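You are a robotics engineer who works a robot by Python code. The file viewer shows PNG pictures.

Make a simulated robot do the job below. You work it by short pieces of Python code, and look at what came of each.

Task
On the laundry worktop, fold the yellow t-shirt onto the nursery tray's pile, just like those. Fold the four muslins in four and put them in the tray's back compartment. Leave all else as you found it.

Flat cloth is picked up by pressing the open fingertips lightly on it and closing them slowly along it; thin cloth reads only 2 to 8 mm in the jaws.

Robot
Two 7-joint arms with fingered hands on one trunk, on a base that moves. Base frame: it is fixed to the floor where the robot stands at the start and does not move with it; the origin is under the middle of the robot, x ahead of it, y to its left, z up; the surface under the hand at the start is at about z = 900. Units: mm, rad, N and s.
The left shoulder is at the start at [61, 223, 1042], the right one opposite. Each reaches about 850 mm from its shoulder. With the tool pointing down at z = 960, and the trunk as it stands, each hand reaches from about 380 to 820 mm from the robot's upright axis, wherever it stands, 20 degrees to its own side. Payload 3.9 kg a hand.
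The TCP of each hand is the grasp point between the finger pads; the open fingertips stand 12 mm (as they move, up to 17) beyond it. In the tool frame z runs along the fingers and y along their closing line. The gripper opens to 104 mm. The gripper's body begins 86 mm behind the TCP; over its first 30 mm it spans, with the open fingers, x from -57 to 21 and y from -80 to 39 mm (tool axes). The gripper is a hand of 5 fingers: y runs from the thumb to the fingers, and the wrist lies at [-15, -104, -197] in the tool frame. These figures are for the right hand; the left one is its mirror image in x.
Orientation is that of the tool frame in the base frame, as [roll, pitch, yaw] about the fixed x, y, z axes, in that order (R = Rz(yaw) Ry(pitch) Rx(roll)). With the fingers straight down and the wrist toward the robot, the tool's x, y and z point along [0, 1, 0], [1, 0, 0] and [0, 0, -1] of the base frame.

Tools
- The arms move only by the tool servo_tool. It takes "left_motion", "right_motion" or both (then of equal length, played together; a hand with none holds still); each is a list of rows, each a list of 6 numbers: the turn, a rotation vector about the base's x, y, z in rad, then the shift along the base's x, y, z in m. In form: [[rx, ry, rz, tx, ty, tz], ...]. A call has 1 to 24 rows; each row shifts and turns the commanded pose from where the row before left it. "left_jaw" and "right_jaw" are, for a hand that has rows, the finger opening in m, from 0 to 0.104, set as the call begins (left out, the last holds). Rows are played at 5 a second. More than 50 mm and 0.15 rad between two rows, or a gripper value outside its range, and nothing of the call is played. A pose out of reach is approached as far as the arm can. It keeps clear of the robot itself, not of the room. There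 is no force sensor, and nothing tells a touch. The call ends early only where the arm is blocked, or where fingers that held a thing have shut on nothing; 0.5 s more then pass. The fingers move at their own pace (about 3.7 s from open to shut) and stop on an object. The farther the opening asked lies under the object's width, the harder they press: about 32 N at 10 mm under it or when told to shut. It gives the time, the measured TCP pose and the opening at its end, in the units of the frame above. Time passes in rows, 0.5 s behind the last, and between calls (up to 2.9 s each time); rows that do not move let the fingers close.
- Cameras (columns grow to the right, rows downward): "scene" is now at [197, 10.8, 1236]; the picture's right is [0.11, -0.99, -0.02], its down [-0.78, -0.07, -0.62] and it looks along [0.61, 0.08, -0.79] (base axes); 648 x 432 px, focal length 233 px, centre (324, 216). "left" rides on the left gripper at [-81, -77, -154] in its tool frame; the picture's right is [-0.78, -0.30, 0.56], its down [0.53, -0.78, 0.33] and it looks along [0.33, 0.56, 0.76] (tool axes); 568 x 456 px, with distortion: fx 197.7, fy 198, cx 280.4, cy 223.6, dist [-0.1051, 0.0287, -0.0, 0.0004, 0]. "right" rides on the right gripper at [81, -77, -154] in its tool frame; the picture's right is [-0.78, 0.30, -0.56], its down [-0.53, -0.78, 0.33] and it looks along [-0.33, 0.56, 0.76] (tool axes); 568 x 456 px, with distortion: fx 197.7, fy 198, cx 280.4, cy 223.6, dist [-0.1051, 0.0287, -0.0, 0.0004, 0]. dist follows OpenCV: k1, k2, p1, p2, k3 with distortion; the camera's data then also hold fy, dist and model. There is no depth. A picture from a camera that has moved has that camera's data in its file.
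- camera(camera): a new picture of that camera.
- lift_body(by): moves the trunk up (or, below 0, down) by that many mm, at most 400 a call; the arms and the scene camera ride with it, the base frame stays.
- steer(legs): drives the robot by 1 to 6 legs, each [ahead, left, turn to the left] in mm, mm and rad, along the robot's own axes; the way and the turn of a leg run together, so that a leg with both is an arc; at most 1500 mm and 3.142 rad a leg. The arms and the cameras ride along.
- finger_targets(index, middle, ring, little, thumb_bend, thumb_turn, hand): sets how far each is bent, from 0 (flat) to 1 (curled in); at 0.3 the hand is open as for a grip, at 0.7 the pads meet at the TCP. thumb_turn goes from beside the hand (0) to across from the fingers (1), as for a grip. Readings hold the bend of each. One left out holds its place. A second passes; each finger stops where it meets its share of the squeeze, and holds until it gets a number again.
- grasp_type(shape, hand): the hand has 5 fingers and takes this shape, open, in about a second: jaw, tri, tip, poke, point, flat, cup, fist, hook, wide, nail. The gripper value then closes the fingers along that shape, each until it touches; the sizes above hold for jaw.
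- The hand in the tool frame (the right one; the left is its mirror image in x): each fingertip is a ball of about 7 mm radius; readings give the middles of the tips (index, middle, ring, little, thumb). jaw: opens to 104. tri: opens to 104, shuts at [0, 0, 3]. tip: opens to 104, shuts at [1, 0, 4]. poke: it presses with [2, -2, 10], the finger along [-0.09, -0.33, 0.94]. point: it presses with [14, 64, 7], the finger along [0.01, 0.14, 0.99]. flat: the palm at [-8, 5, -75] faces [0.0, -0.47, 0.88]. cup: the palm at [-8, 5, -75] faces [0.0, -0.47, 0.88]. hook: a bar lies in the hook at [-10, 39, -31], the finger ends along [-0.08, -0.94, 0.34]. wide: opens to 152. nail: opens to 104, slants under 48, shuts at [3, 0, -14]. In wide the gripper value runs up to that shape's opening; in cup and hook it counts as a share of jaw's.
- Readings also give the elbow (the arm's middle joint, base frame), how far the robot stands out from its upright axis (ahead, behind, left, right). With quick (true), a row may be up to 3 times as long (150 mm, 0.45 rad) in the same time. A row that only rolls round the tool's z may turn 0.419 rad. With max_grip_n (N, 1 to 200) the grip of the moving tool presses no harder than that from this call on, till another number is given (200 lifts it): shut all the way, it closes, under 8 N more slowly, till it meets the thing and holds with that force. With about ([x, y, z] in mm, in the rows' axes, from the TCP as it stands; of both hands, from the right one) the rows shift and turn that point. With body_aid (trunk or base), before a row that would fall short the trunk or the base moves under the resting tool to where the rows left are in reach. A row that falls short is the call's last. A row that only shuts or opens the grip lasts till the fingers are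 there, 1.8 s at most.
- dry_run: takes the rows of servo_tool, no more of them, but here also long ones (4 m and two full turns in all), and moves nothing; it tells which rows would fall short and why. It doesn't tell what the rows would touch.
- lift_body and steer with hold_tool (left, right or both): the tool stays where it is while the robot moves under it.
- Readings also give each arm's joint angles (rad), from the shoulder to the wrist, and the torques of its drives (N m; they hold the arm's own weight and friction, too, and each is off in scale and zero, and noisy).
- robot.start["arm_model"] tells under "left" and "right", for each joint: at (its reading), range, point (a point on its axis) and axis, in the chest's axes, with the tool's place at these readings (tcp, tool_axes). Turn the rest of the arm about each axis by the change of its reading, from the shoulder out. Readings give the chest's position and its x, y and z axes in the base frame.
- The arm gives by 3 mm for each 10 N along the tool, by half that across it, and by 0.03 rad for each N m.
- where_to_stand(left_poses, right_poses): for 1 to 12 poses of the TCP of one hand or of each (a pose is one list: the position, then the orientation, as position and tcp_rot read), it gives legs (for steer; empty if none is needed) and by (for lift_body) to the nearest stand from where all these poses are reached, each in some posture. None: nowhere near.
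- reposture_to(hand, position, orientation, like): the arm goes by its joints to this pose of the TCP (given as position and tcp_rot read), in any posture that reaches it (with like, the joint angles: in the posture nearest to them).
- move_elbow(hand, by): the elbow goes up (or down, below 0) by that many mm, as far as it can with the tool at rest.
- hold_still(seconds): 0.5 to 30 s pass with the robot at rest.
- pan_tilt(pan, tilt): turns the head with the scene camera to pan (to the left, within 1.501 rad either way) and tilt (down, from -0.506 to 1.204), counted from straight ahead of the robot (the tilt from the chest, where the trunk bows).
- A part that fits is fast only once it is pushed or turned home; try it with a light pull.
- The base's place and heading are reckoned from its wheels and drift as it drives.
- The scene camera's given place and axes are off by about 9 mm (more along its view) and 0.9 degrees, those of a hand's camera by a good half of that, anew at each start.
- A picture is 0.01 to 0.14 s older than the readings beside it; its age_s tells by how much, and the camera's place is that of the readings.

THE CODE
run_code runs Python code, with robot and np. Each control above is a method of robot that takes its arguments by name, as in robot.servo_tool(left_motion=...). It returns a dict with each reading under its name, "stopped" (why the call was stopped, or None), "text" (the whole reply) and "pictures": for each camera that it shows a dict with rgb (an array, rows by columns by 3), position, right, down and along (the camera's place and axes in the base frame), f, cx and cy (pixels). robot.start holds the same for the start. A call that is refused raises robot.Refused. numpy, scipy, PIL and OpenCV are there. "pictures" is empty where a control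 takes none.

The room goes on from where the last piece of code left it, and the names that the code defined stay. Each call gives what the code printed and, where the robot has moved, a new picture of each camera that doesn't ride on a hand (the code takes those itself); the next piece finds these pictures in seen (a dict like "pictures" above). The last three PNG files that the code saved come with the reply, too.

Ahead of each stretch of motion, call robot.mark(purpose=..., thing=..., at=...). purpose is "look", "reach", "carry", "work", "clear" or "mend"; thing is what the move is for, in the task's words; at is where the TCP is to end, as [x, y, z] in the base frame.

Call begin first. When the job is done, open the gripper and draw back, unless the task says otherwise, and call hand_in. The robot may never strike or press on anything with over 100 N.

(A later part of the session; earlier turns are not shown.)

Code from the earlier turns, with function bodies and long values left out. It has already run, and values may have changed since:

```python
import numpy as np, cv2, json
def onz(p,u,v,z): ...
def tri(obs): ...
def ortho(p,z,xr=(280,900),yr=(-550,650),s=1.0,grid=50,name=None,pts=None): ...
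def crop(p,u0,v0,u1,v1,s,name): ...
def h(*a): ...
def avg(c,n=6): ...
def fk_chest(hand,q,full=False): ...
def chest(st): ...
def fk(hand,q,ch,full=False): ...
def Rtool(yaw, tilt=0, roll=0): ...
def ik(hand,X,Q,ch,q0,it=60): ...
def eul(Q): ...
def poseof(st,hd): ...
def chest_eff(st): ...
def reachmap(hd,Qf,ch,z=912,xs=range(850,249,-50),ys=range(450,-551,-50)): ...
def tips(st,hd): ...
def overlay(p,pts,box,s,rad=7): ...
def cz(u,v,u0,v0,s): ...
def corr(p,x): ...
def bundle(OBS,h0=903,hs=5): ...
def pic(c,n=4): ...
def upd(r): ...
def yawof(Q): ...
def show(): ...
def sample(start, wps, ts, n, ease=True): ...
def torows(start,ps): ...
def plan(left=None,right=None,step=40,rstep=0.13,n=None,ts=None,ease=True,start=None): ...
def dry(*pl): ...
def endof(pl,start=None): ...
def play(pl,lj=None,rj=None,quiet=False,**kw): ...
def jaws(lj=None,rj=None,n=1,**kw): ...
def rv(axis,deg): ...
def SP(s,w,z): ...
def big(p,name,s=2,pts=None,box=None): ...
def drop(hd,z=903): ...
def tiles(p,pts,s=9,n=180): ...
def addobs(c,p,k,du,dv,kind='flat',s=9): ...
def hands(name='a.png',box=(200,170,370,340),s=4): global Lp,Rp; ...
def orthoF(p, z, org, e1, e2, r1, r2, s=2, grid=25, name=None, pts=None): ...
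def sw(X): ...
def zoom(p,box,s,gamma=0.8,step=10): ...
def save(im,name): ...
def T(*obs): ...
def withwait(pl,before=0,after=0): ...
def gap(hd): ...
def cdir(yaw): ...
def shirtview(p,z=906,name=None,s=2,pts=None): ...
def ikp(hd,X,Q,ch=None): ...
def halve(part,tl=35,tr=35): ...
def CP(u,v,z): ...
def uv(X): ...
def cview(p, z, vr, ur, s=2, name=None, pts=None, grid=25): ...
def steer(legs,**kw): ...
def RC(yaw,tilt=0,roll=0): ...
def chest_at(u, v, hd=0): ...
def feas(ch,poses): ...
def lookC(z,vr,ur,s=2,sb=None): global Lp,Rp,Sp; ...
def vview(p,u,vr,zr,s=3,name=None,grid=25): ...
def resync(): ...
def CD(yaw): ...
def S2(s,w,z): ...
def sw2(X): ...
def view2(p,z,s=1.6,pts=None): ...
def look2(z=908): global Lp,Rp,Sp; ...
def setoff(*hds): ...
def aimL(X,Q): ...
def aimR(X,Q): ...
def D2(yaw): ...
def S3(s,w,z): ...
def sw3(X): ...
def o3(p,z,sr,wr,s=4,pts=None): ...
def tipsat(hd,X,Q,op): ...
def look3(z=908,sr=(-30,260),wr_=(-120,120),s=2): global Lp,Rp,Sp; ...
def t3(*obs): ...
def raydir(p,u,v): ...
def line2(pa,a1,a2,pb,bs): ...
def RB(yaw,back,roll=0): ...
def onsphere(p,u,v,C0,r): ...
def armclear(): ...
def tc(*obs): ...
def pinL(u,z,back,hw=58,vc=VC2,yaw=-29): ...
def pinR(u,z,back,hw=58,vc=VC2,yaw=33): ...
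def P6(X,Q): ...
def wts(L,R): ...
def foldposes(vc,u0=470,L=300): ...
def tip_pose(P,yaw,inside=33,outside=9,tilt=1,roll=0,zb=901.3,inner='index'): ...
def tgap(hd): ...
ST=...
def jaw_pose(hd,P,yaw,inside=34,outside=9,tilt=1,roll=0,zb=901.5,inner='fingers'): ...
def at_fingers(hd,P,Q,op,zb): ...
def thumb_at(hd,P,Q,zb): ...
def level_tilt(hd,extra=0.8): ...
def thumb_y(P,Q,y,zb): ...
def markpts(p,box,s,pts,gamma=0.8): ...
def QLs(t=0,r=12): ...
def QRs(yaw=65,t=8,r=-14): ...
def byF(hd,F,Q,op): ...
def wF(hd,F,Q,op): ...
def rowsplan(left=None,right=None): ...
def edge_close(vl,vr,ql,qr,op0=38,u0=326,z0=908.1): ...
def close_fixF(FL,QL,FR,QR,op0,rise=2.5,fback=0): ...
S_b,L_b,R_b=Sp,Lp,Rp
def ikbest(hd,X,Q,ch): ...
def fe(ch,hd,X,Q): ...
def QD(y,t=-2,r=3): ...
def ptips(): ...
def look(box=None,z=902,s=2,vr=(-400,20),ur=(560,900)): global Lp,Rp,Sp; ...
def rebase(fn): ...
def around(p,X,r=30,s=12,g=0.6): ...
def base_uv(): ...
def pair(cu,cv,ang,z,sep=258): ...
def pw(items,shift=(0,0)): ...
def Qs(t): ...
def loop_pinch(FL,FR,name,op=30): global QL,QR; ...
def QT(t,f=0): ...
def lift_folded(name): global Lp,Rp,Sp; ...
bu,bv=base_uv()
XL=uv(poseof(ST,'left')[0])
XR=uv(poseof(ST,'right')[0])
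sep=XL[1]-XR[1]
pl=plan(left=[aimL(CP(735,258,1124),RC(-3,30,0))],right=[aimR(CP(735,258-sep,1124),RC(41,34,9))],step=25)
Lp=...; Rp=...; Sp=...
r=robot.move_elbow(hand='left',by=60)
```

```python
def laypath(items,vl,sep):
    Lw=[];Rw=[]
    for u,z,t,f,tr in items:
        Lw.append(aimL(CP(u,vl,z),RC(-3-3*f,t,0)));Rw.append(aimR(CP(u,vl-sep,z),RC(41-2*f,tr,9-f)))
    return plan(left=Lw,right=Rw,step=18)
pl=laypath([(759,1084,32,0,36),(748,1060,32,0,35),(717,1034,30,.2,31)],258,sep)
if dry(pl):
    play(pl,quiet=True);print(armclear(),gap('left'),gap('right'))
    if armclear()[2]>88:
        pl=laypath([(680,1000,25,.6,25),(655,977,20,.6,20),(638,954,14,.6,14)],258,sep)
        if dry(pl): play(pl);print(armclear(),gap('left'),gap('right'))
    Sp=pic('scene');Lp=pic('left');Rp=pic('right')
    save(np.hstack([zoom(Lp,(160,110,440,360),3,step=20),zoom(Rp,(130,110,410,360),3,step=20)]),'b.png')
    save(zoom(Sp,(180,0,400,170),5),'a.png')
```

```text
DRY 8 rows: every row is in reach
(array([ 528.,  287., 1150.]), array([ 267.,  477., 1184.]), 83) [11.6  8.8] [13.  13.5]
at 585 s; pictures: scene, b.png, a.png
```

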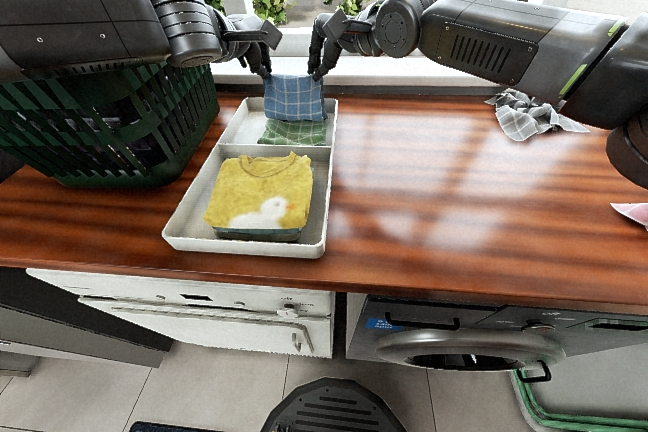

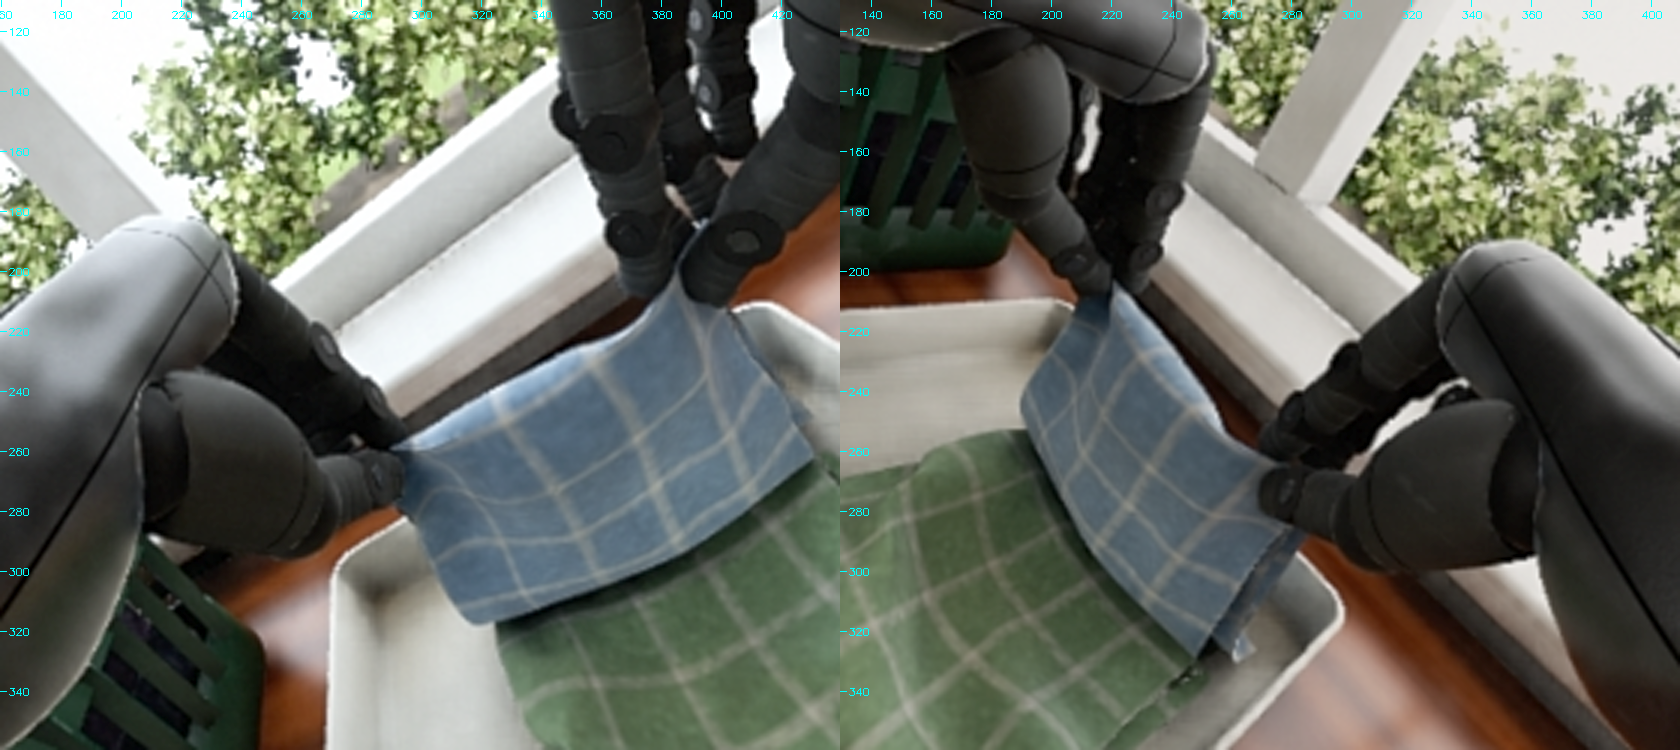

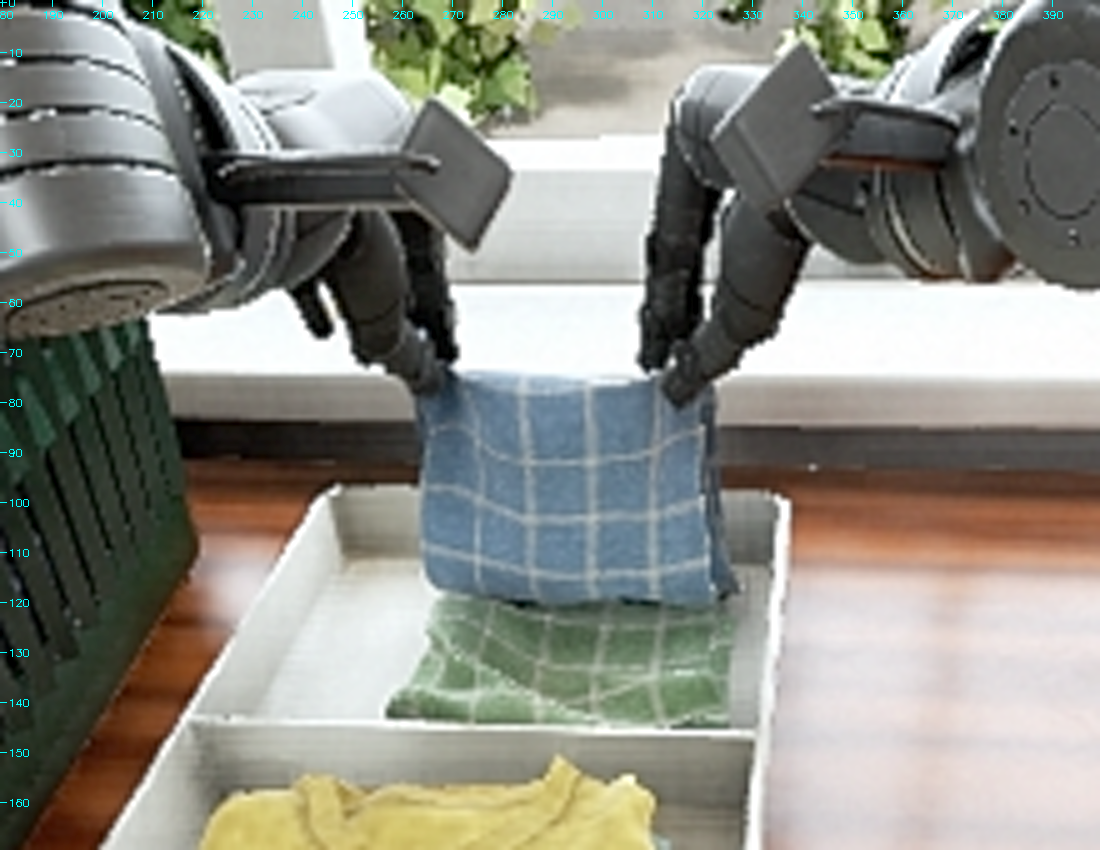

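```python
pl=laypath([(680,1000,25,.3,25),(655,977,20,.5,20),(638,954,14,.6,14)],257,sep)
if dry(pl):
    play(pl);print(armclear(),gap('left'),gap('right'))
    Sp=pic('scene');Lp=pic('left');Rp=pic('right')
    save(np.hstack([zoom(Lp,(160,110,440,360),3,step=20),zoom(Rp,(130,110,410,360),3,step=20)]),'b.png')
    save(zoom(Sp,(180,0,400,170),5),'a.png')
```

```text
DRY 8 rows: every row is in reach
left pos [538.4 426.9 954.8] err [3.7 3.6 2.3] rot err [ 0.4 -0.9 -0.7] yaw 11 w 0.0 tipz [943.5 945.4 948.4 960.4 942.5] q [ 2.36  0.78 -2.12  1.78  1.12 -0.84  1.17]
right pos [568.7 324.8 954.4] err [2.6 1.7 1.7] rot err [ 0.6 -0.8 -0.8] yaw 54 w 0.0 tipz [944.4 941.8 942.6 953.2 941.3] q [ 2.11  0.23 -1.87  1.34  1.61 -0.57  0.61]
clock 587.4 stopped None
(array([ 488.,  285., 1118.]), array([ 254.,  499., 1172.]), 95) [12.3  8.8] [13.  13.5]
at 587 s; pictures: scene, b.png, a.png
```

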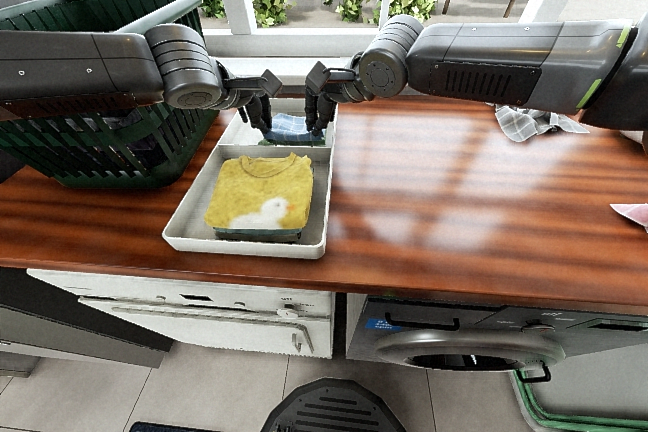

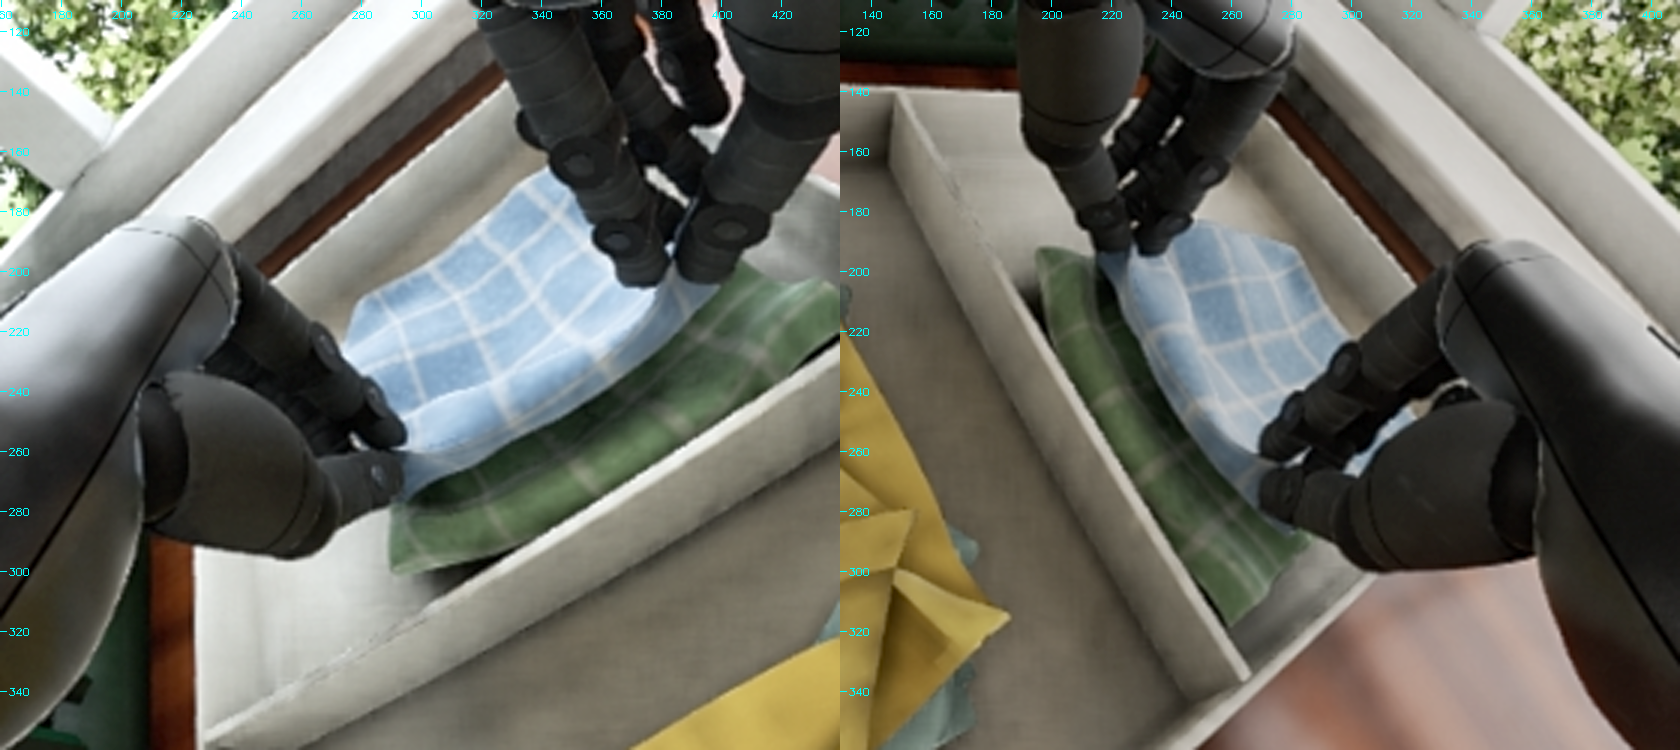

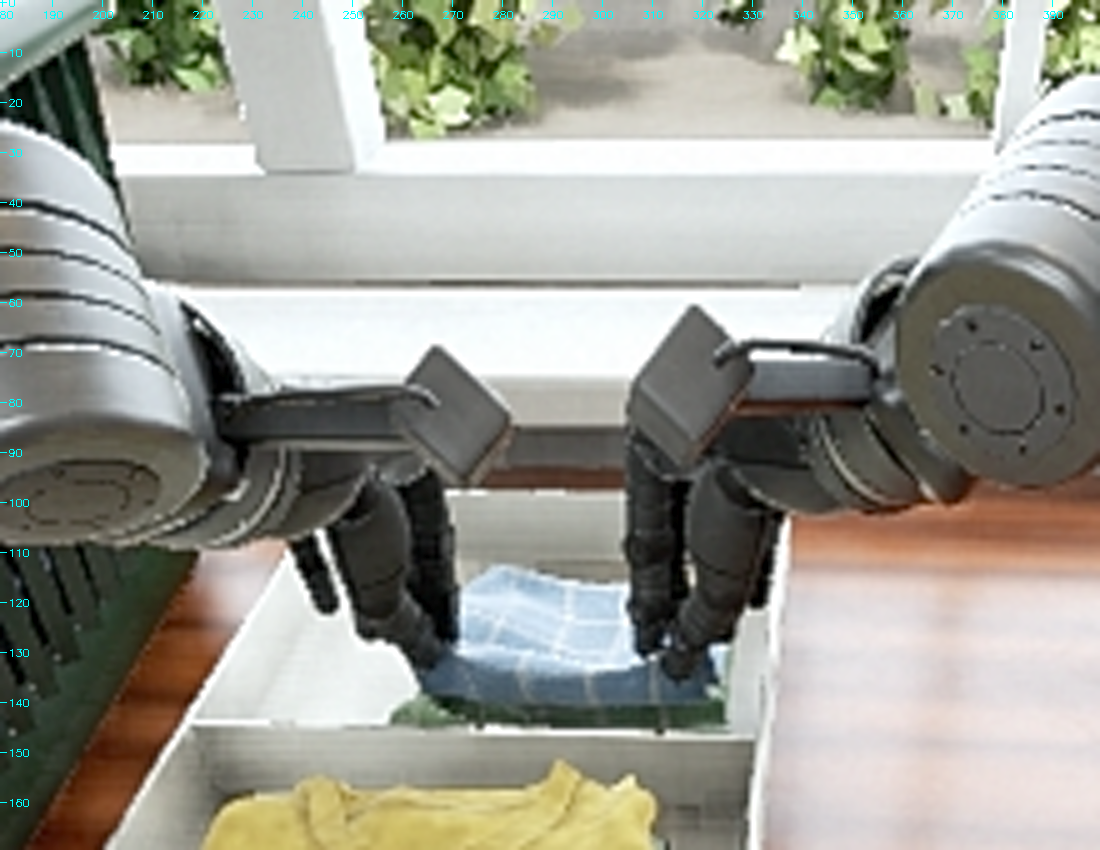

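```python
def release_tray(u0,vl,z0,sep,name):
    Lw=[];Rw=[]
    for du,dv,dz in [(-1,0,-2),(-2,0,-3),(-3,0,-2),(-4,0,3),(-4,-1,16),(-2,-5,44),(2,-14,75),(4,-22,92)]:
        Lw.append(aimL(CP(u0+du,vl+dv,z0+dz),RC(-5,14,0)));Rw.append(aimR(CP(u0+du,vl-sep+dv-max(0,dz)*0.3,z0+dz),RC(40,14,8)))
    pl=rowsplan(Lw,Rw)
    if dry(pl):
        robot.mark(purpose='clear',thing=name,at=CP(u0,170,z0+92).tolist())
        play(pl,lj=20,rj=20)
        print(gap('left'),gap('right'),armclear())
        global Sp,Lp,Rp
        Sp=pic('scene');Lp=pic('left');Rp=pic('right')
        save(np.hstack([zoom(Lp,(220,130,480,380),3,step=20),zoom(Rp,(100,130,360,380),3,step=20)]),'b.png')
        save(np.hstack([cview(Lp,z0-32,(90,360),(580,820),s=3),cview(Rp,z0-32,(90,360),(580,820),s=3)]),'a.png')
release_tray(638,257,954,sep,'blue muslin')
```

```text
DRY 8 rows: every row is in reach
left pos [ 548.4  406.  1047.5] err [3.6 2.7 3. ] rot err [ 0.3 -0.8 -0.5] yaw 11 w 22.0 tipz [1041.1 1040.6 1044.4 1057.  1033.1] q [ 2.49  0.68 -2.05  1.65  1.38 -0.94  0.99]
right pos [ 586.   277.9 1046.2] err [1.9 1.3 1.5] rot err [ 0.3 -0.5 -0.9] yaw 54 w 20.4 tipz [1040.5 1037.5 1040.1 1048.7 1031.8] q [ 2.21  0.33 -1.75  1.28  1.83 -0.76  0.36]
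clock 589.5 stopped None
[35.1 35.3] [36.3 35.1] (array([ 492.,  263., 1211.]), array([ 250.,  475., 1212.]), 135)
at 590 s; pictures: scene, b.png, a.png
```

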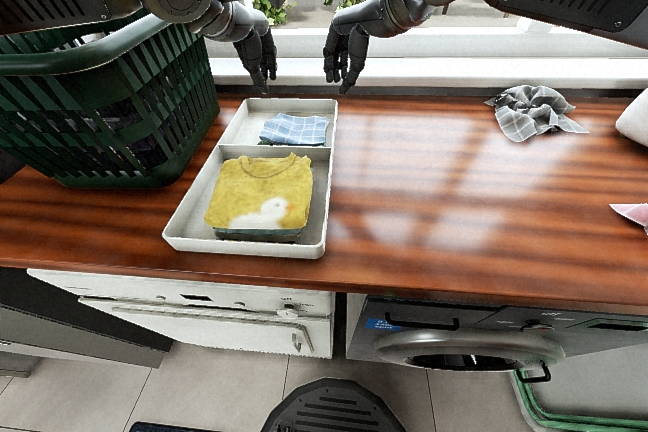

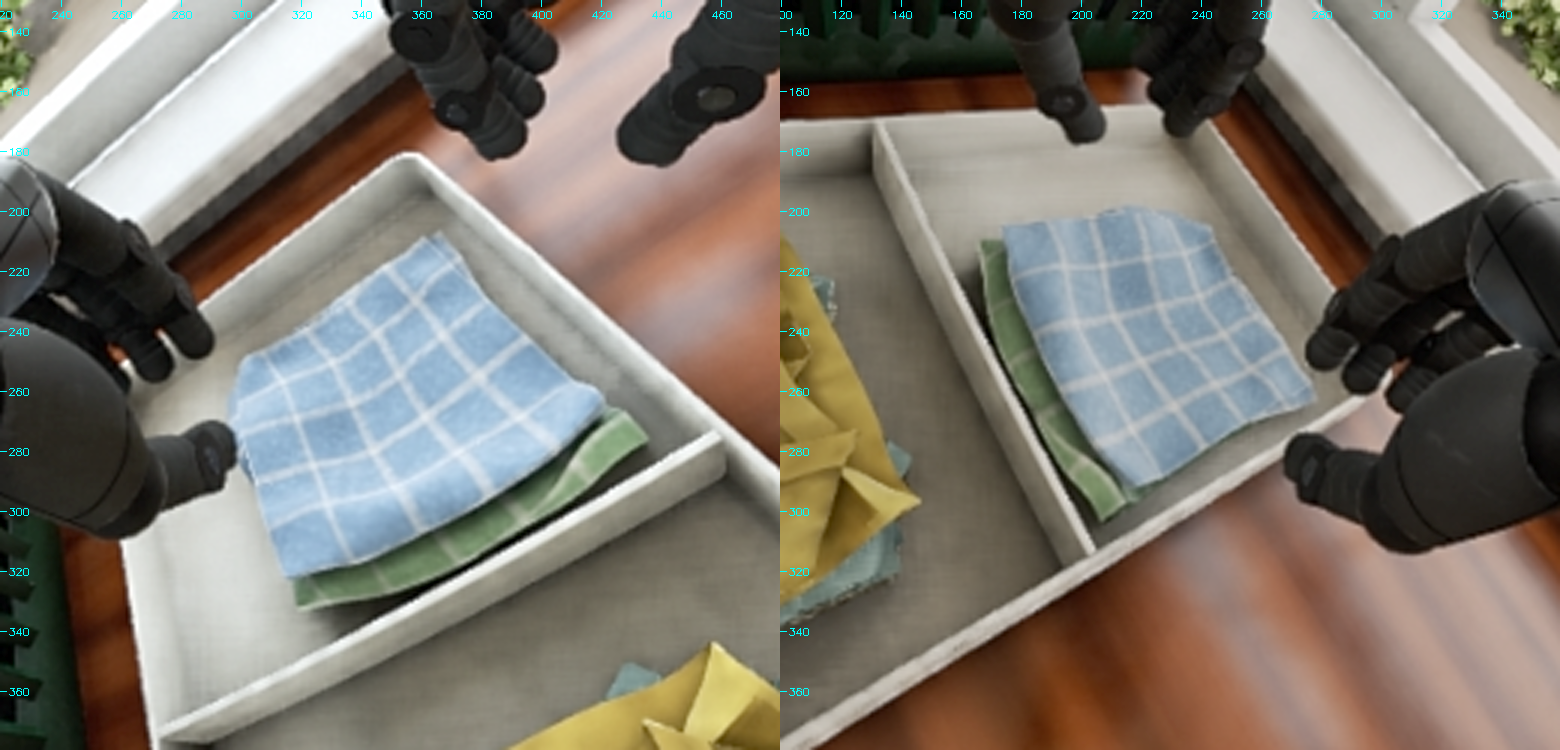

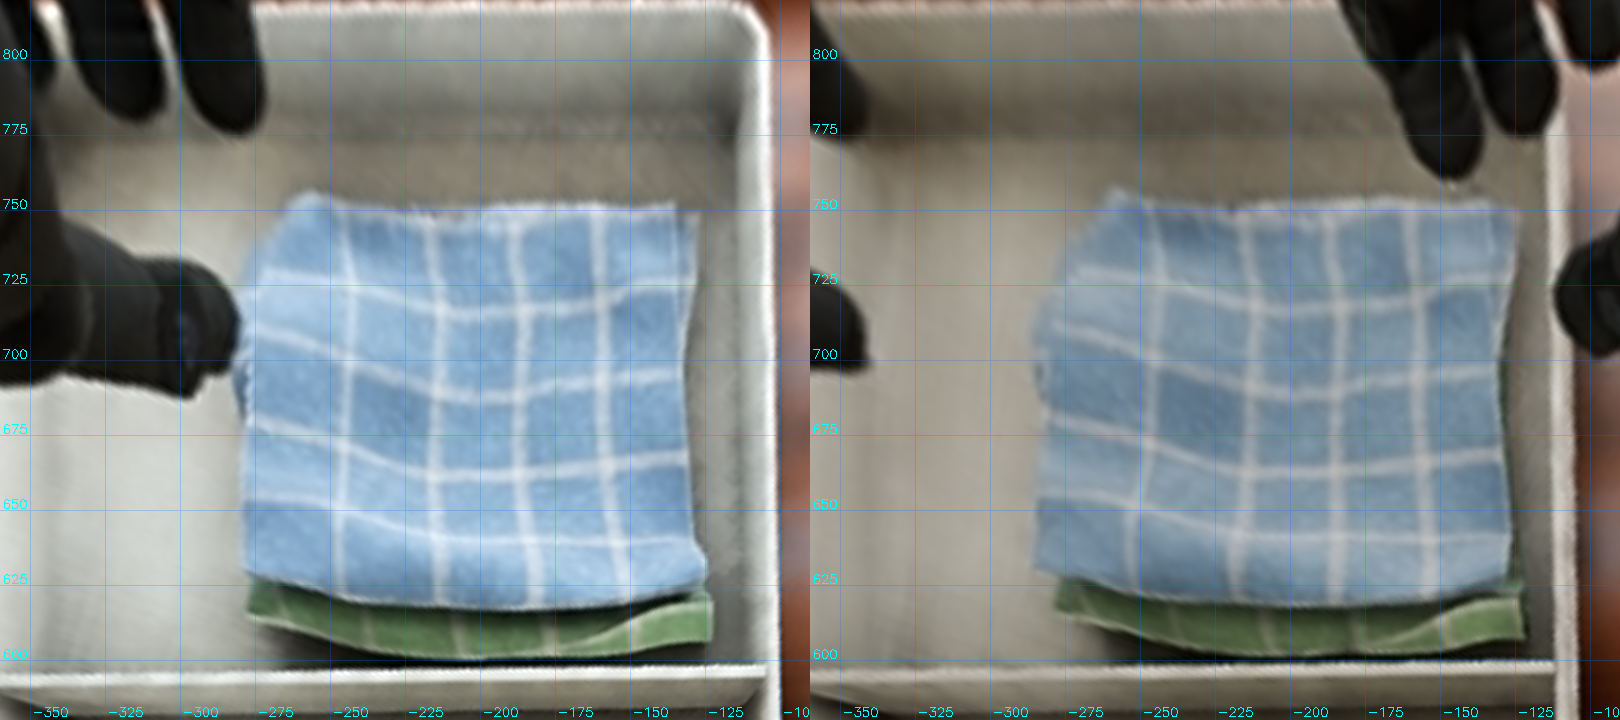

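```python
Sp=pic('scene',10);Lp=pic('left',10);Rp=pic('right',10)
save(np.hstack([zoom(Lp,(285,225,345,305),10,gamma=1.1),zoom(Rp,(190,180,270,240),13,gamma=1.0)[:800].copy() if False else cv2.resize(zoom(Rp,(190,180,270,240),13,gamma=1.0),(1066,800))]),'a.png')
save(zoom(Sp,(245,100,340,155),16,gamma=1.2,step=5),'b.png')
print(tc((Lp,302,248.5),(Rp,243,205),(Sp,279,113)),tc((Lp,302,248.5),(Rp,243,205)))
```

```text
([756.0, 257.0, 922.0], array([1.2, 1.2, 0.7])) ([750.0, 254.0, 929.0], array([0.7, 0.7]))
at 590 s; pictures: a.png, b.png
```

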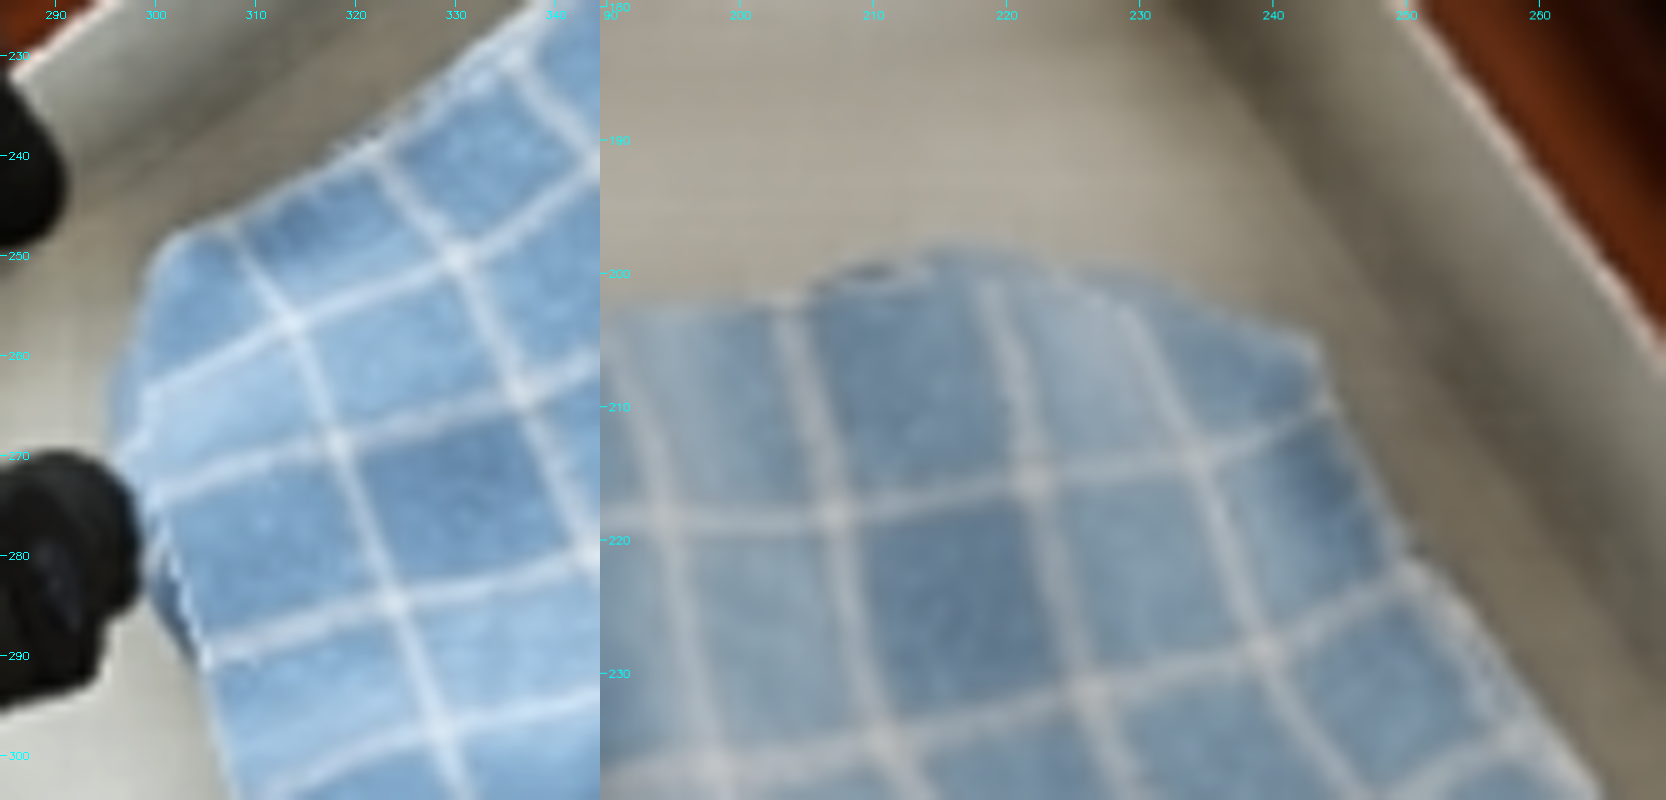

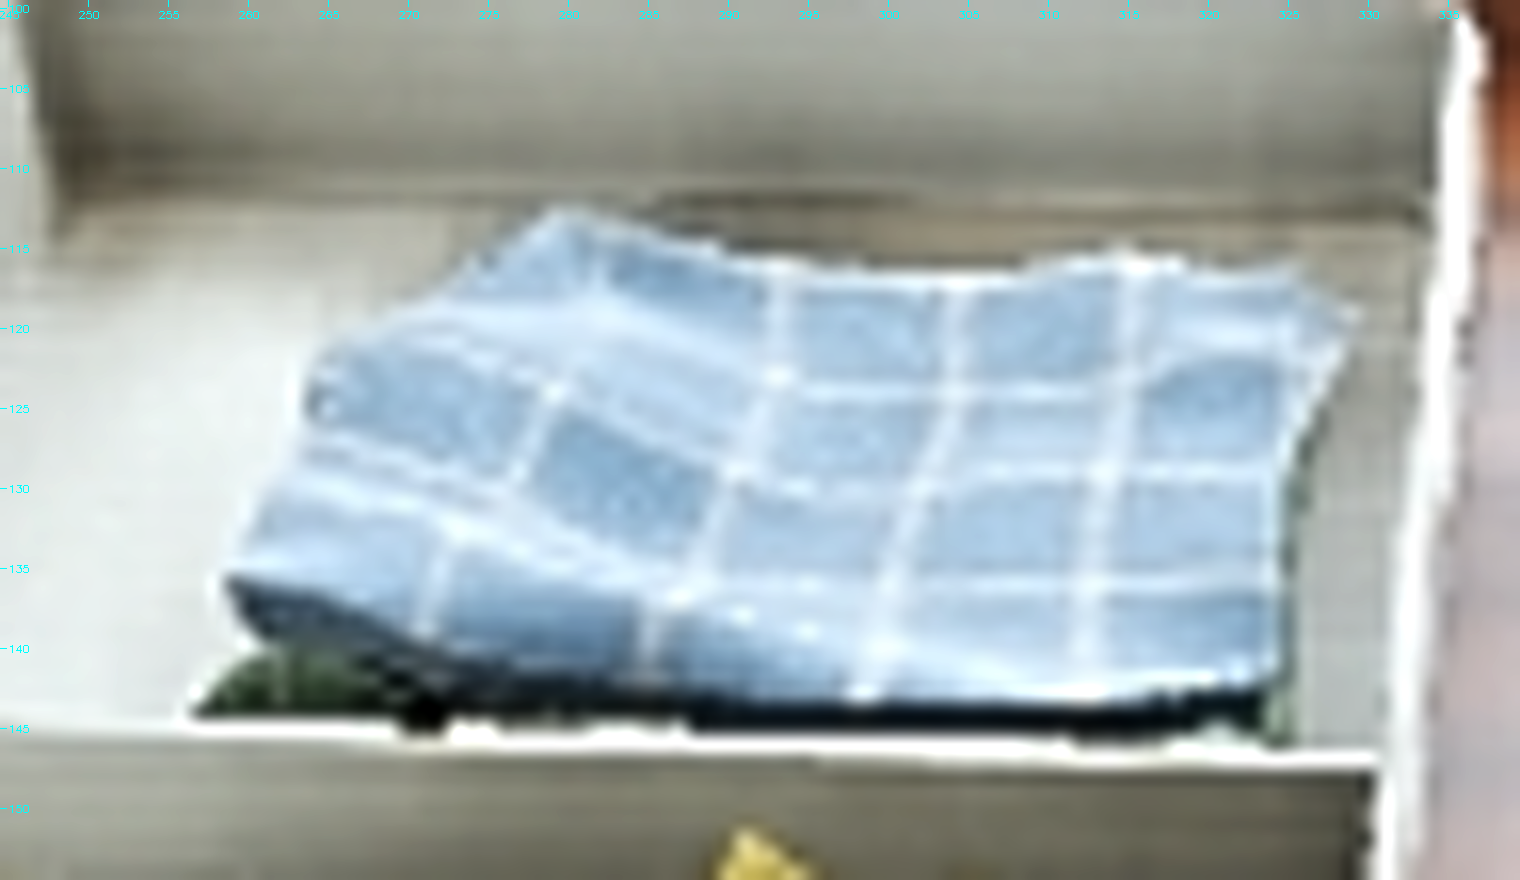

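```python
save(zoom(S_b,(380,0,648,432),3,step=20),'a.png');save(zoom(Sp,(380,0,648,432),3,step=20),'b.png')
print(ST['stands out'])
```

```text
[720.0, 420.0, 500.0, 380.0]
at 590 s; pictures: a.png, b.png
```

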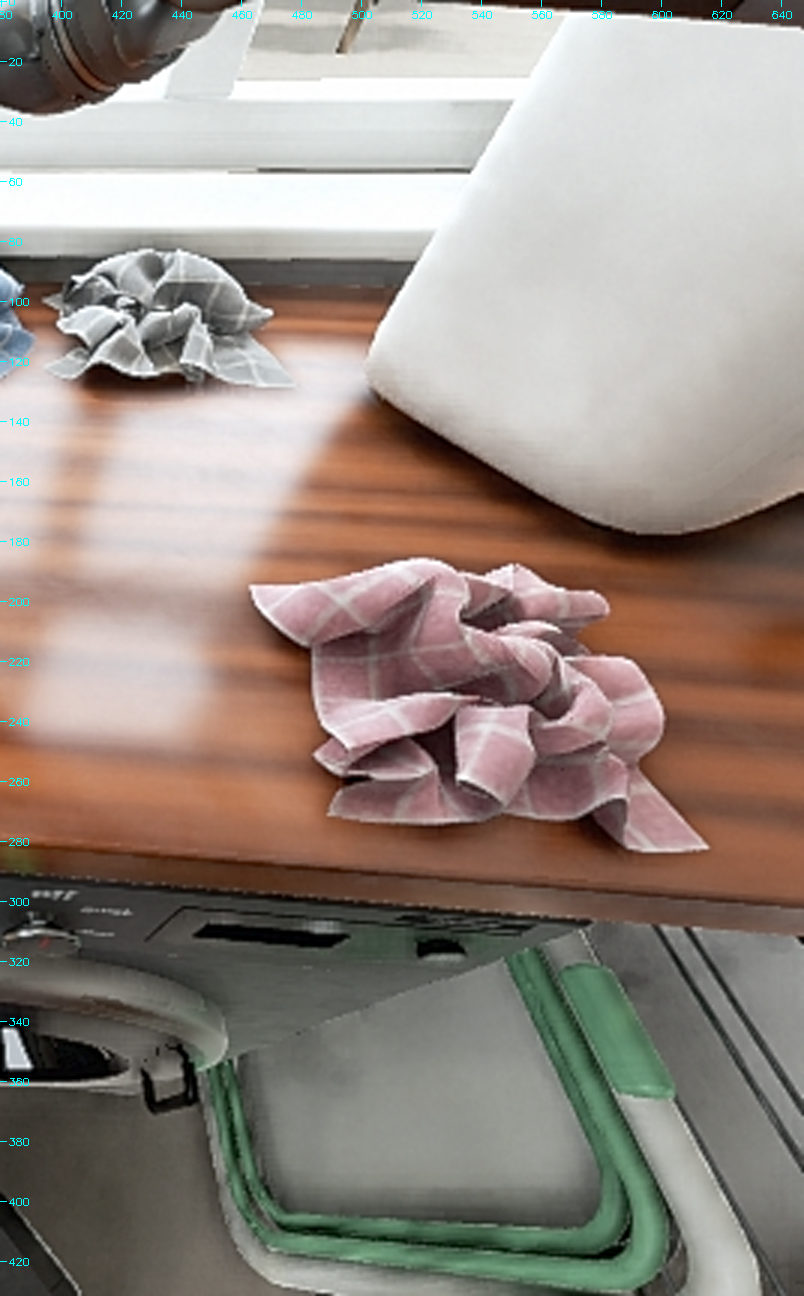

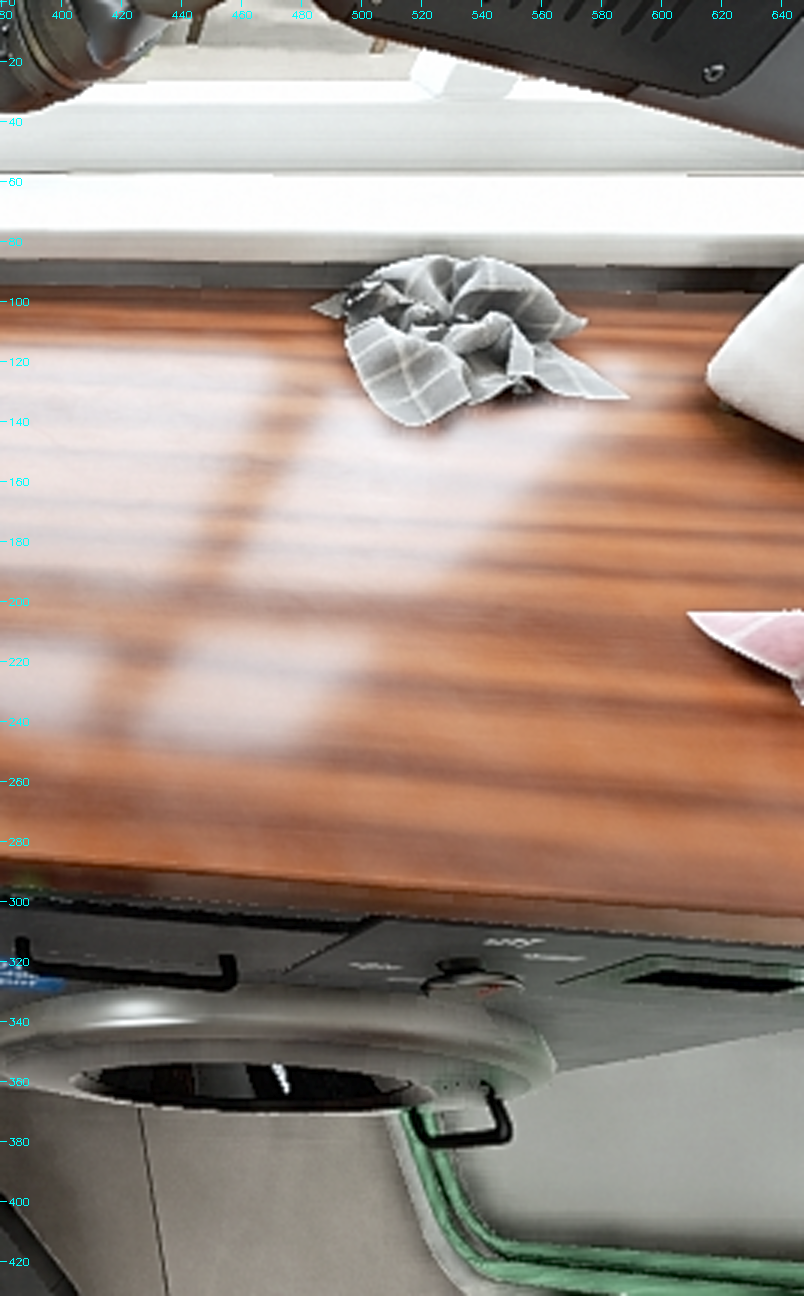

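```python
print('tub inner corner',tc((S_b,470,412),(Sp,540,419)),'outer',tc((S_b,462,420),(Sp,530,425)))
for z in (50,80,120): print(z,[uv(onz(S_b,*p,z)) for p in [(448,360),(458,412),(472,427),(620,432)]])
print('base front',[uv(onz(Sp,*p,z)) for z in (150,250) for p in [(325,378),(365,385),(406,430)]],base_uv())
print('cushion',[uv(onz(S_b,*p,905)) for p in [(503,128),(575,171),(605,178),(648,163)]])
print('pink',tc((S_b,463,195),(Sp,609,204)),[uv(onz(S_b,*p,903)) for p in [(489,272),(616,283),(583,203),(484,251)]])
print('grey',tc((S_b,478,128.5),(Sp,590,132.5)),tc((S_b,471,104),(Sp,576,107)))
save(cview(S_b,905,(-720,-330),(290,640),s=3),'a.png')
```

```text
tub inner corner ([193.0, -712.0, 37.0], array([4., 4.])) outer ([169.0, -690.0, 1.0], array([6.9, 6.9]))
50 [array([ 356., -662.,   50.]), array([ 185., -661.,   50.]), array([ 146., -701.,   50.]), array([  184., -1226.,    50.])]
80 [array([ 352., -650.,   80.]), array([ 185., -649.,   80.]), array([ 147., -688.,   80.]), array([  184., -1199.,    80.])]
120 [array([ 346., -633.,  120.]), array([ 185., -632.,  120.]), array([ 148., -670.,  120.]), array([  184., -1164.,   120.])]
base front [array([244., 109., 150.]), array([236., -42., 150.]), array([ 124., -178.,  150.]), array([238., 106., 250.]), array([231., -31., 250.]), array([ 130., -155.,  250.])] [-19.81597861  57.39143657]
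cushion [array([ 734., -553.,  905.]), array([ 583., -636.,  905.]), array([ 565., -680.,  905.]), array([ 617., -791.,  905.])]
pink ([511.0, -407.0, 894.0], array([0., 0.])) [array([ 347., -397.,  903.]), array([ 344., -566.,  903.]), array([ 497., -606.,  903.]), array([ 382., -401.,  903.])]
grey ([742.0, -500.0, 898.0], array([0.1, 0.1])) ([824.0, -497.0, 918.0], array([0.2, 0.2]))
at 590 s; pictures: a.png
```

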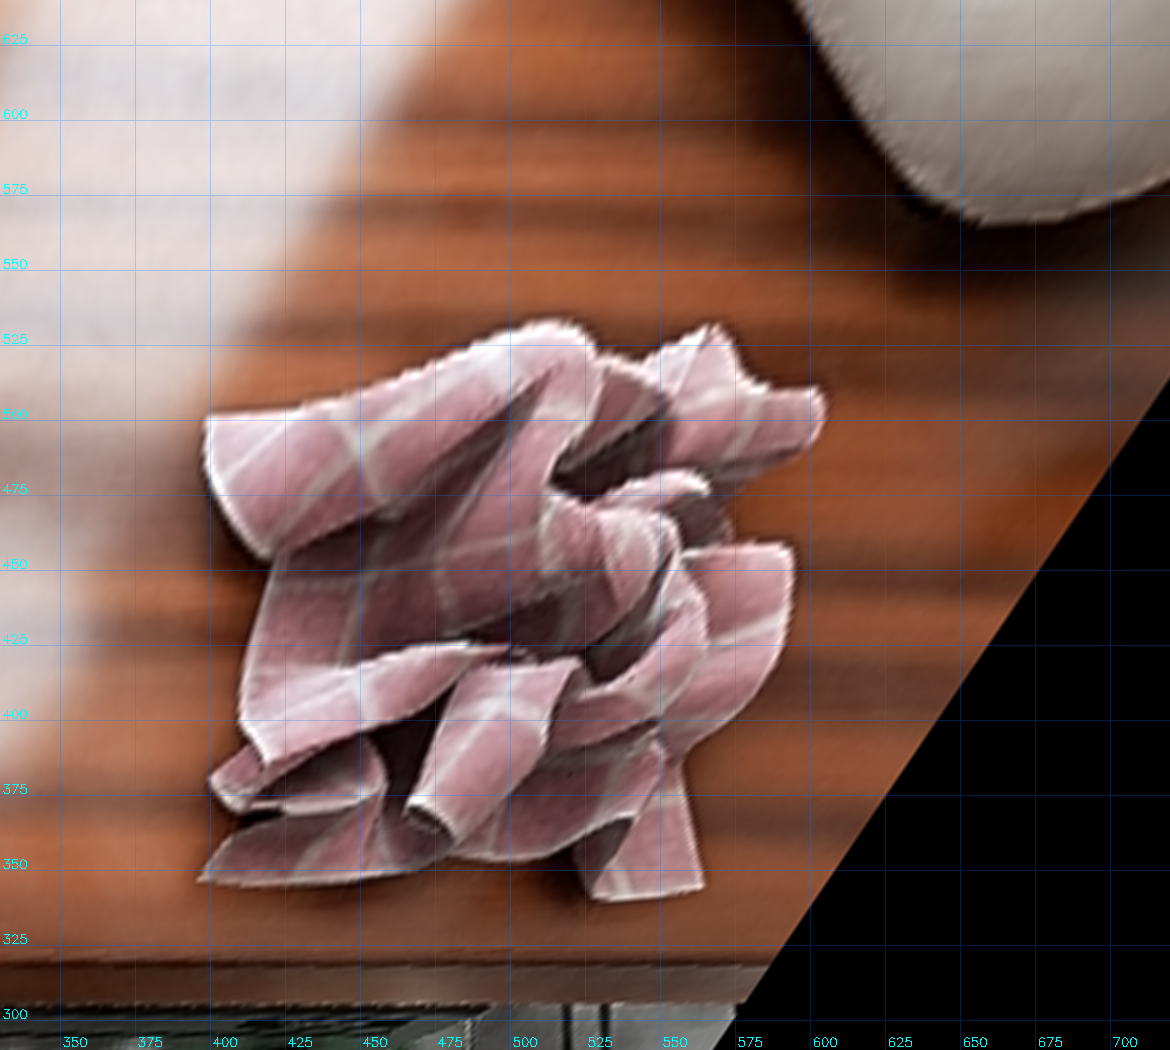

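```python
robot.mark(purpose='reach',thing='pink muslin',at=CP(350,-480,915).tolist())
bu,bv=base_uv()
steer([[-156-bu,-440-bv,0.288-ST['robot x, y, heading'][2]]]);setoff();print(base_uv(),uv(poseof(ST,'left')[0]),uv(poseof(ST,'right')[0]))
Sp=pic('scene',8);Lp=pic('left',8);Rp=pic('right',8);S_c,L_c,R_c=Sp,Lp,Rp
save(np.hstack([zoom(Lp,(0,0,568,456),1.5,step=50),zoom(Rp,(0,0,568,456),1.5,step=50)]),'b.png')
save(zoom(Sp,(310,120,460,220),10),'a.png')
save(np.hstack([cview(p,903,(-640,-360),(290,580),s=2) for p in (Sp,Lp,Rp)]),'c.png')
```

```text
base [-35.3    49.4     0.289] -> [ -29.2   -257.1      0.284] stopped in leg 1: the robot was blocked (the scanner: something stands in the base's way); the commanded pose is now the measured one
left pos [ 548.3   99.2 1047.3] err [-4.4  5.3  2.8] rot err [ 0.2 -0.7 -0.1] yaw 11 w 22.0 tipz [1040.9 1040.3 1044.1 1056.8 1033. ] q [ 2.44  0.65 -2.05  1.57  1.4  -0.91  0.95]
right pos [ 588.   -28.2 1046.4] err [-3.3  4.8  1.7] rot err [ 0.5 -1.  -0.2] yaw 54 w 20.4 tipz [1040.8 1037.9 1040.6 1049.2 1031.8] q [ 2.16  0.29 -1.74  1.18  1.85 -0.77  0.28]
clock 596.1 stopped stopped in leg 1: the robot was blocked (the scanner: something stands in the base's way); the commanded pose is now the measured one
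OFF {'left': array([ 4.4, -5.3, -2.8]), 'right': array([ 3.3, -4.8, -1.7])}
[-101.01788138 -238.21930577] [ 554.  -61. 1047.] [ 556. -194. 1046.]
at 596 s; pictures: scene, b.png, a.png, c.png
```

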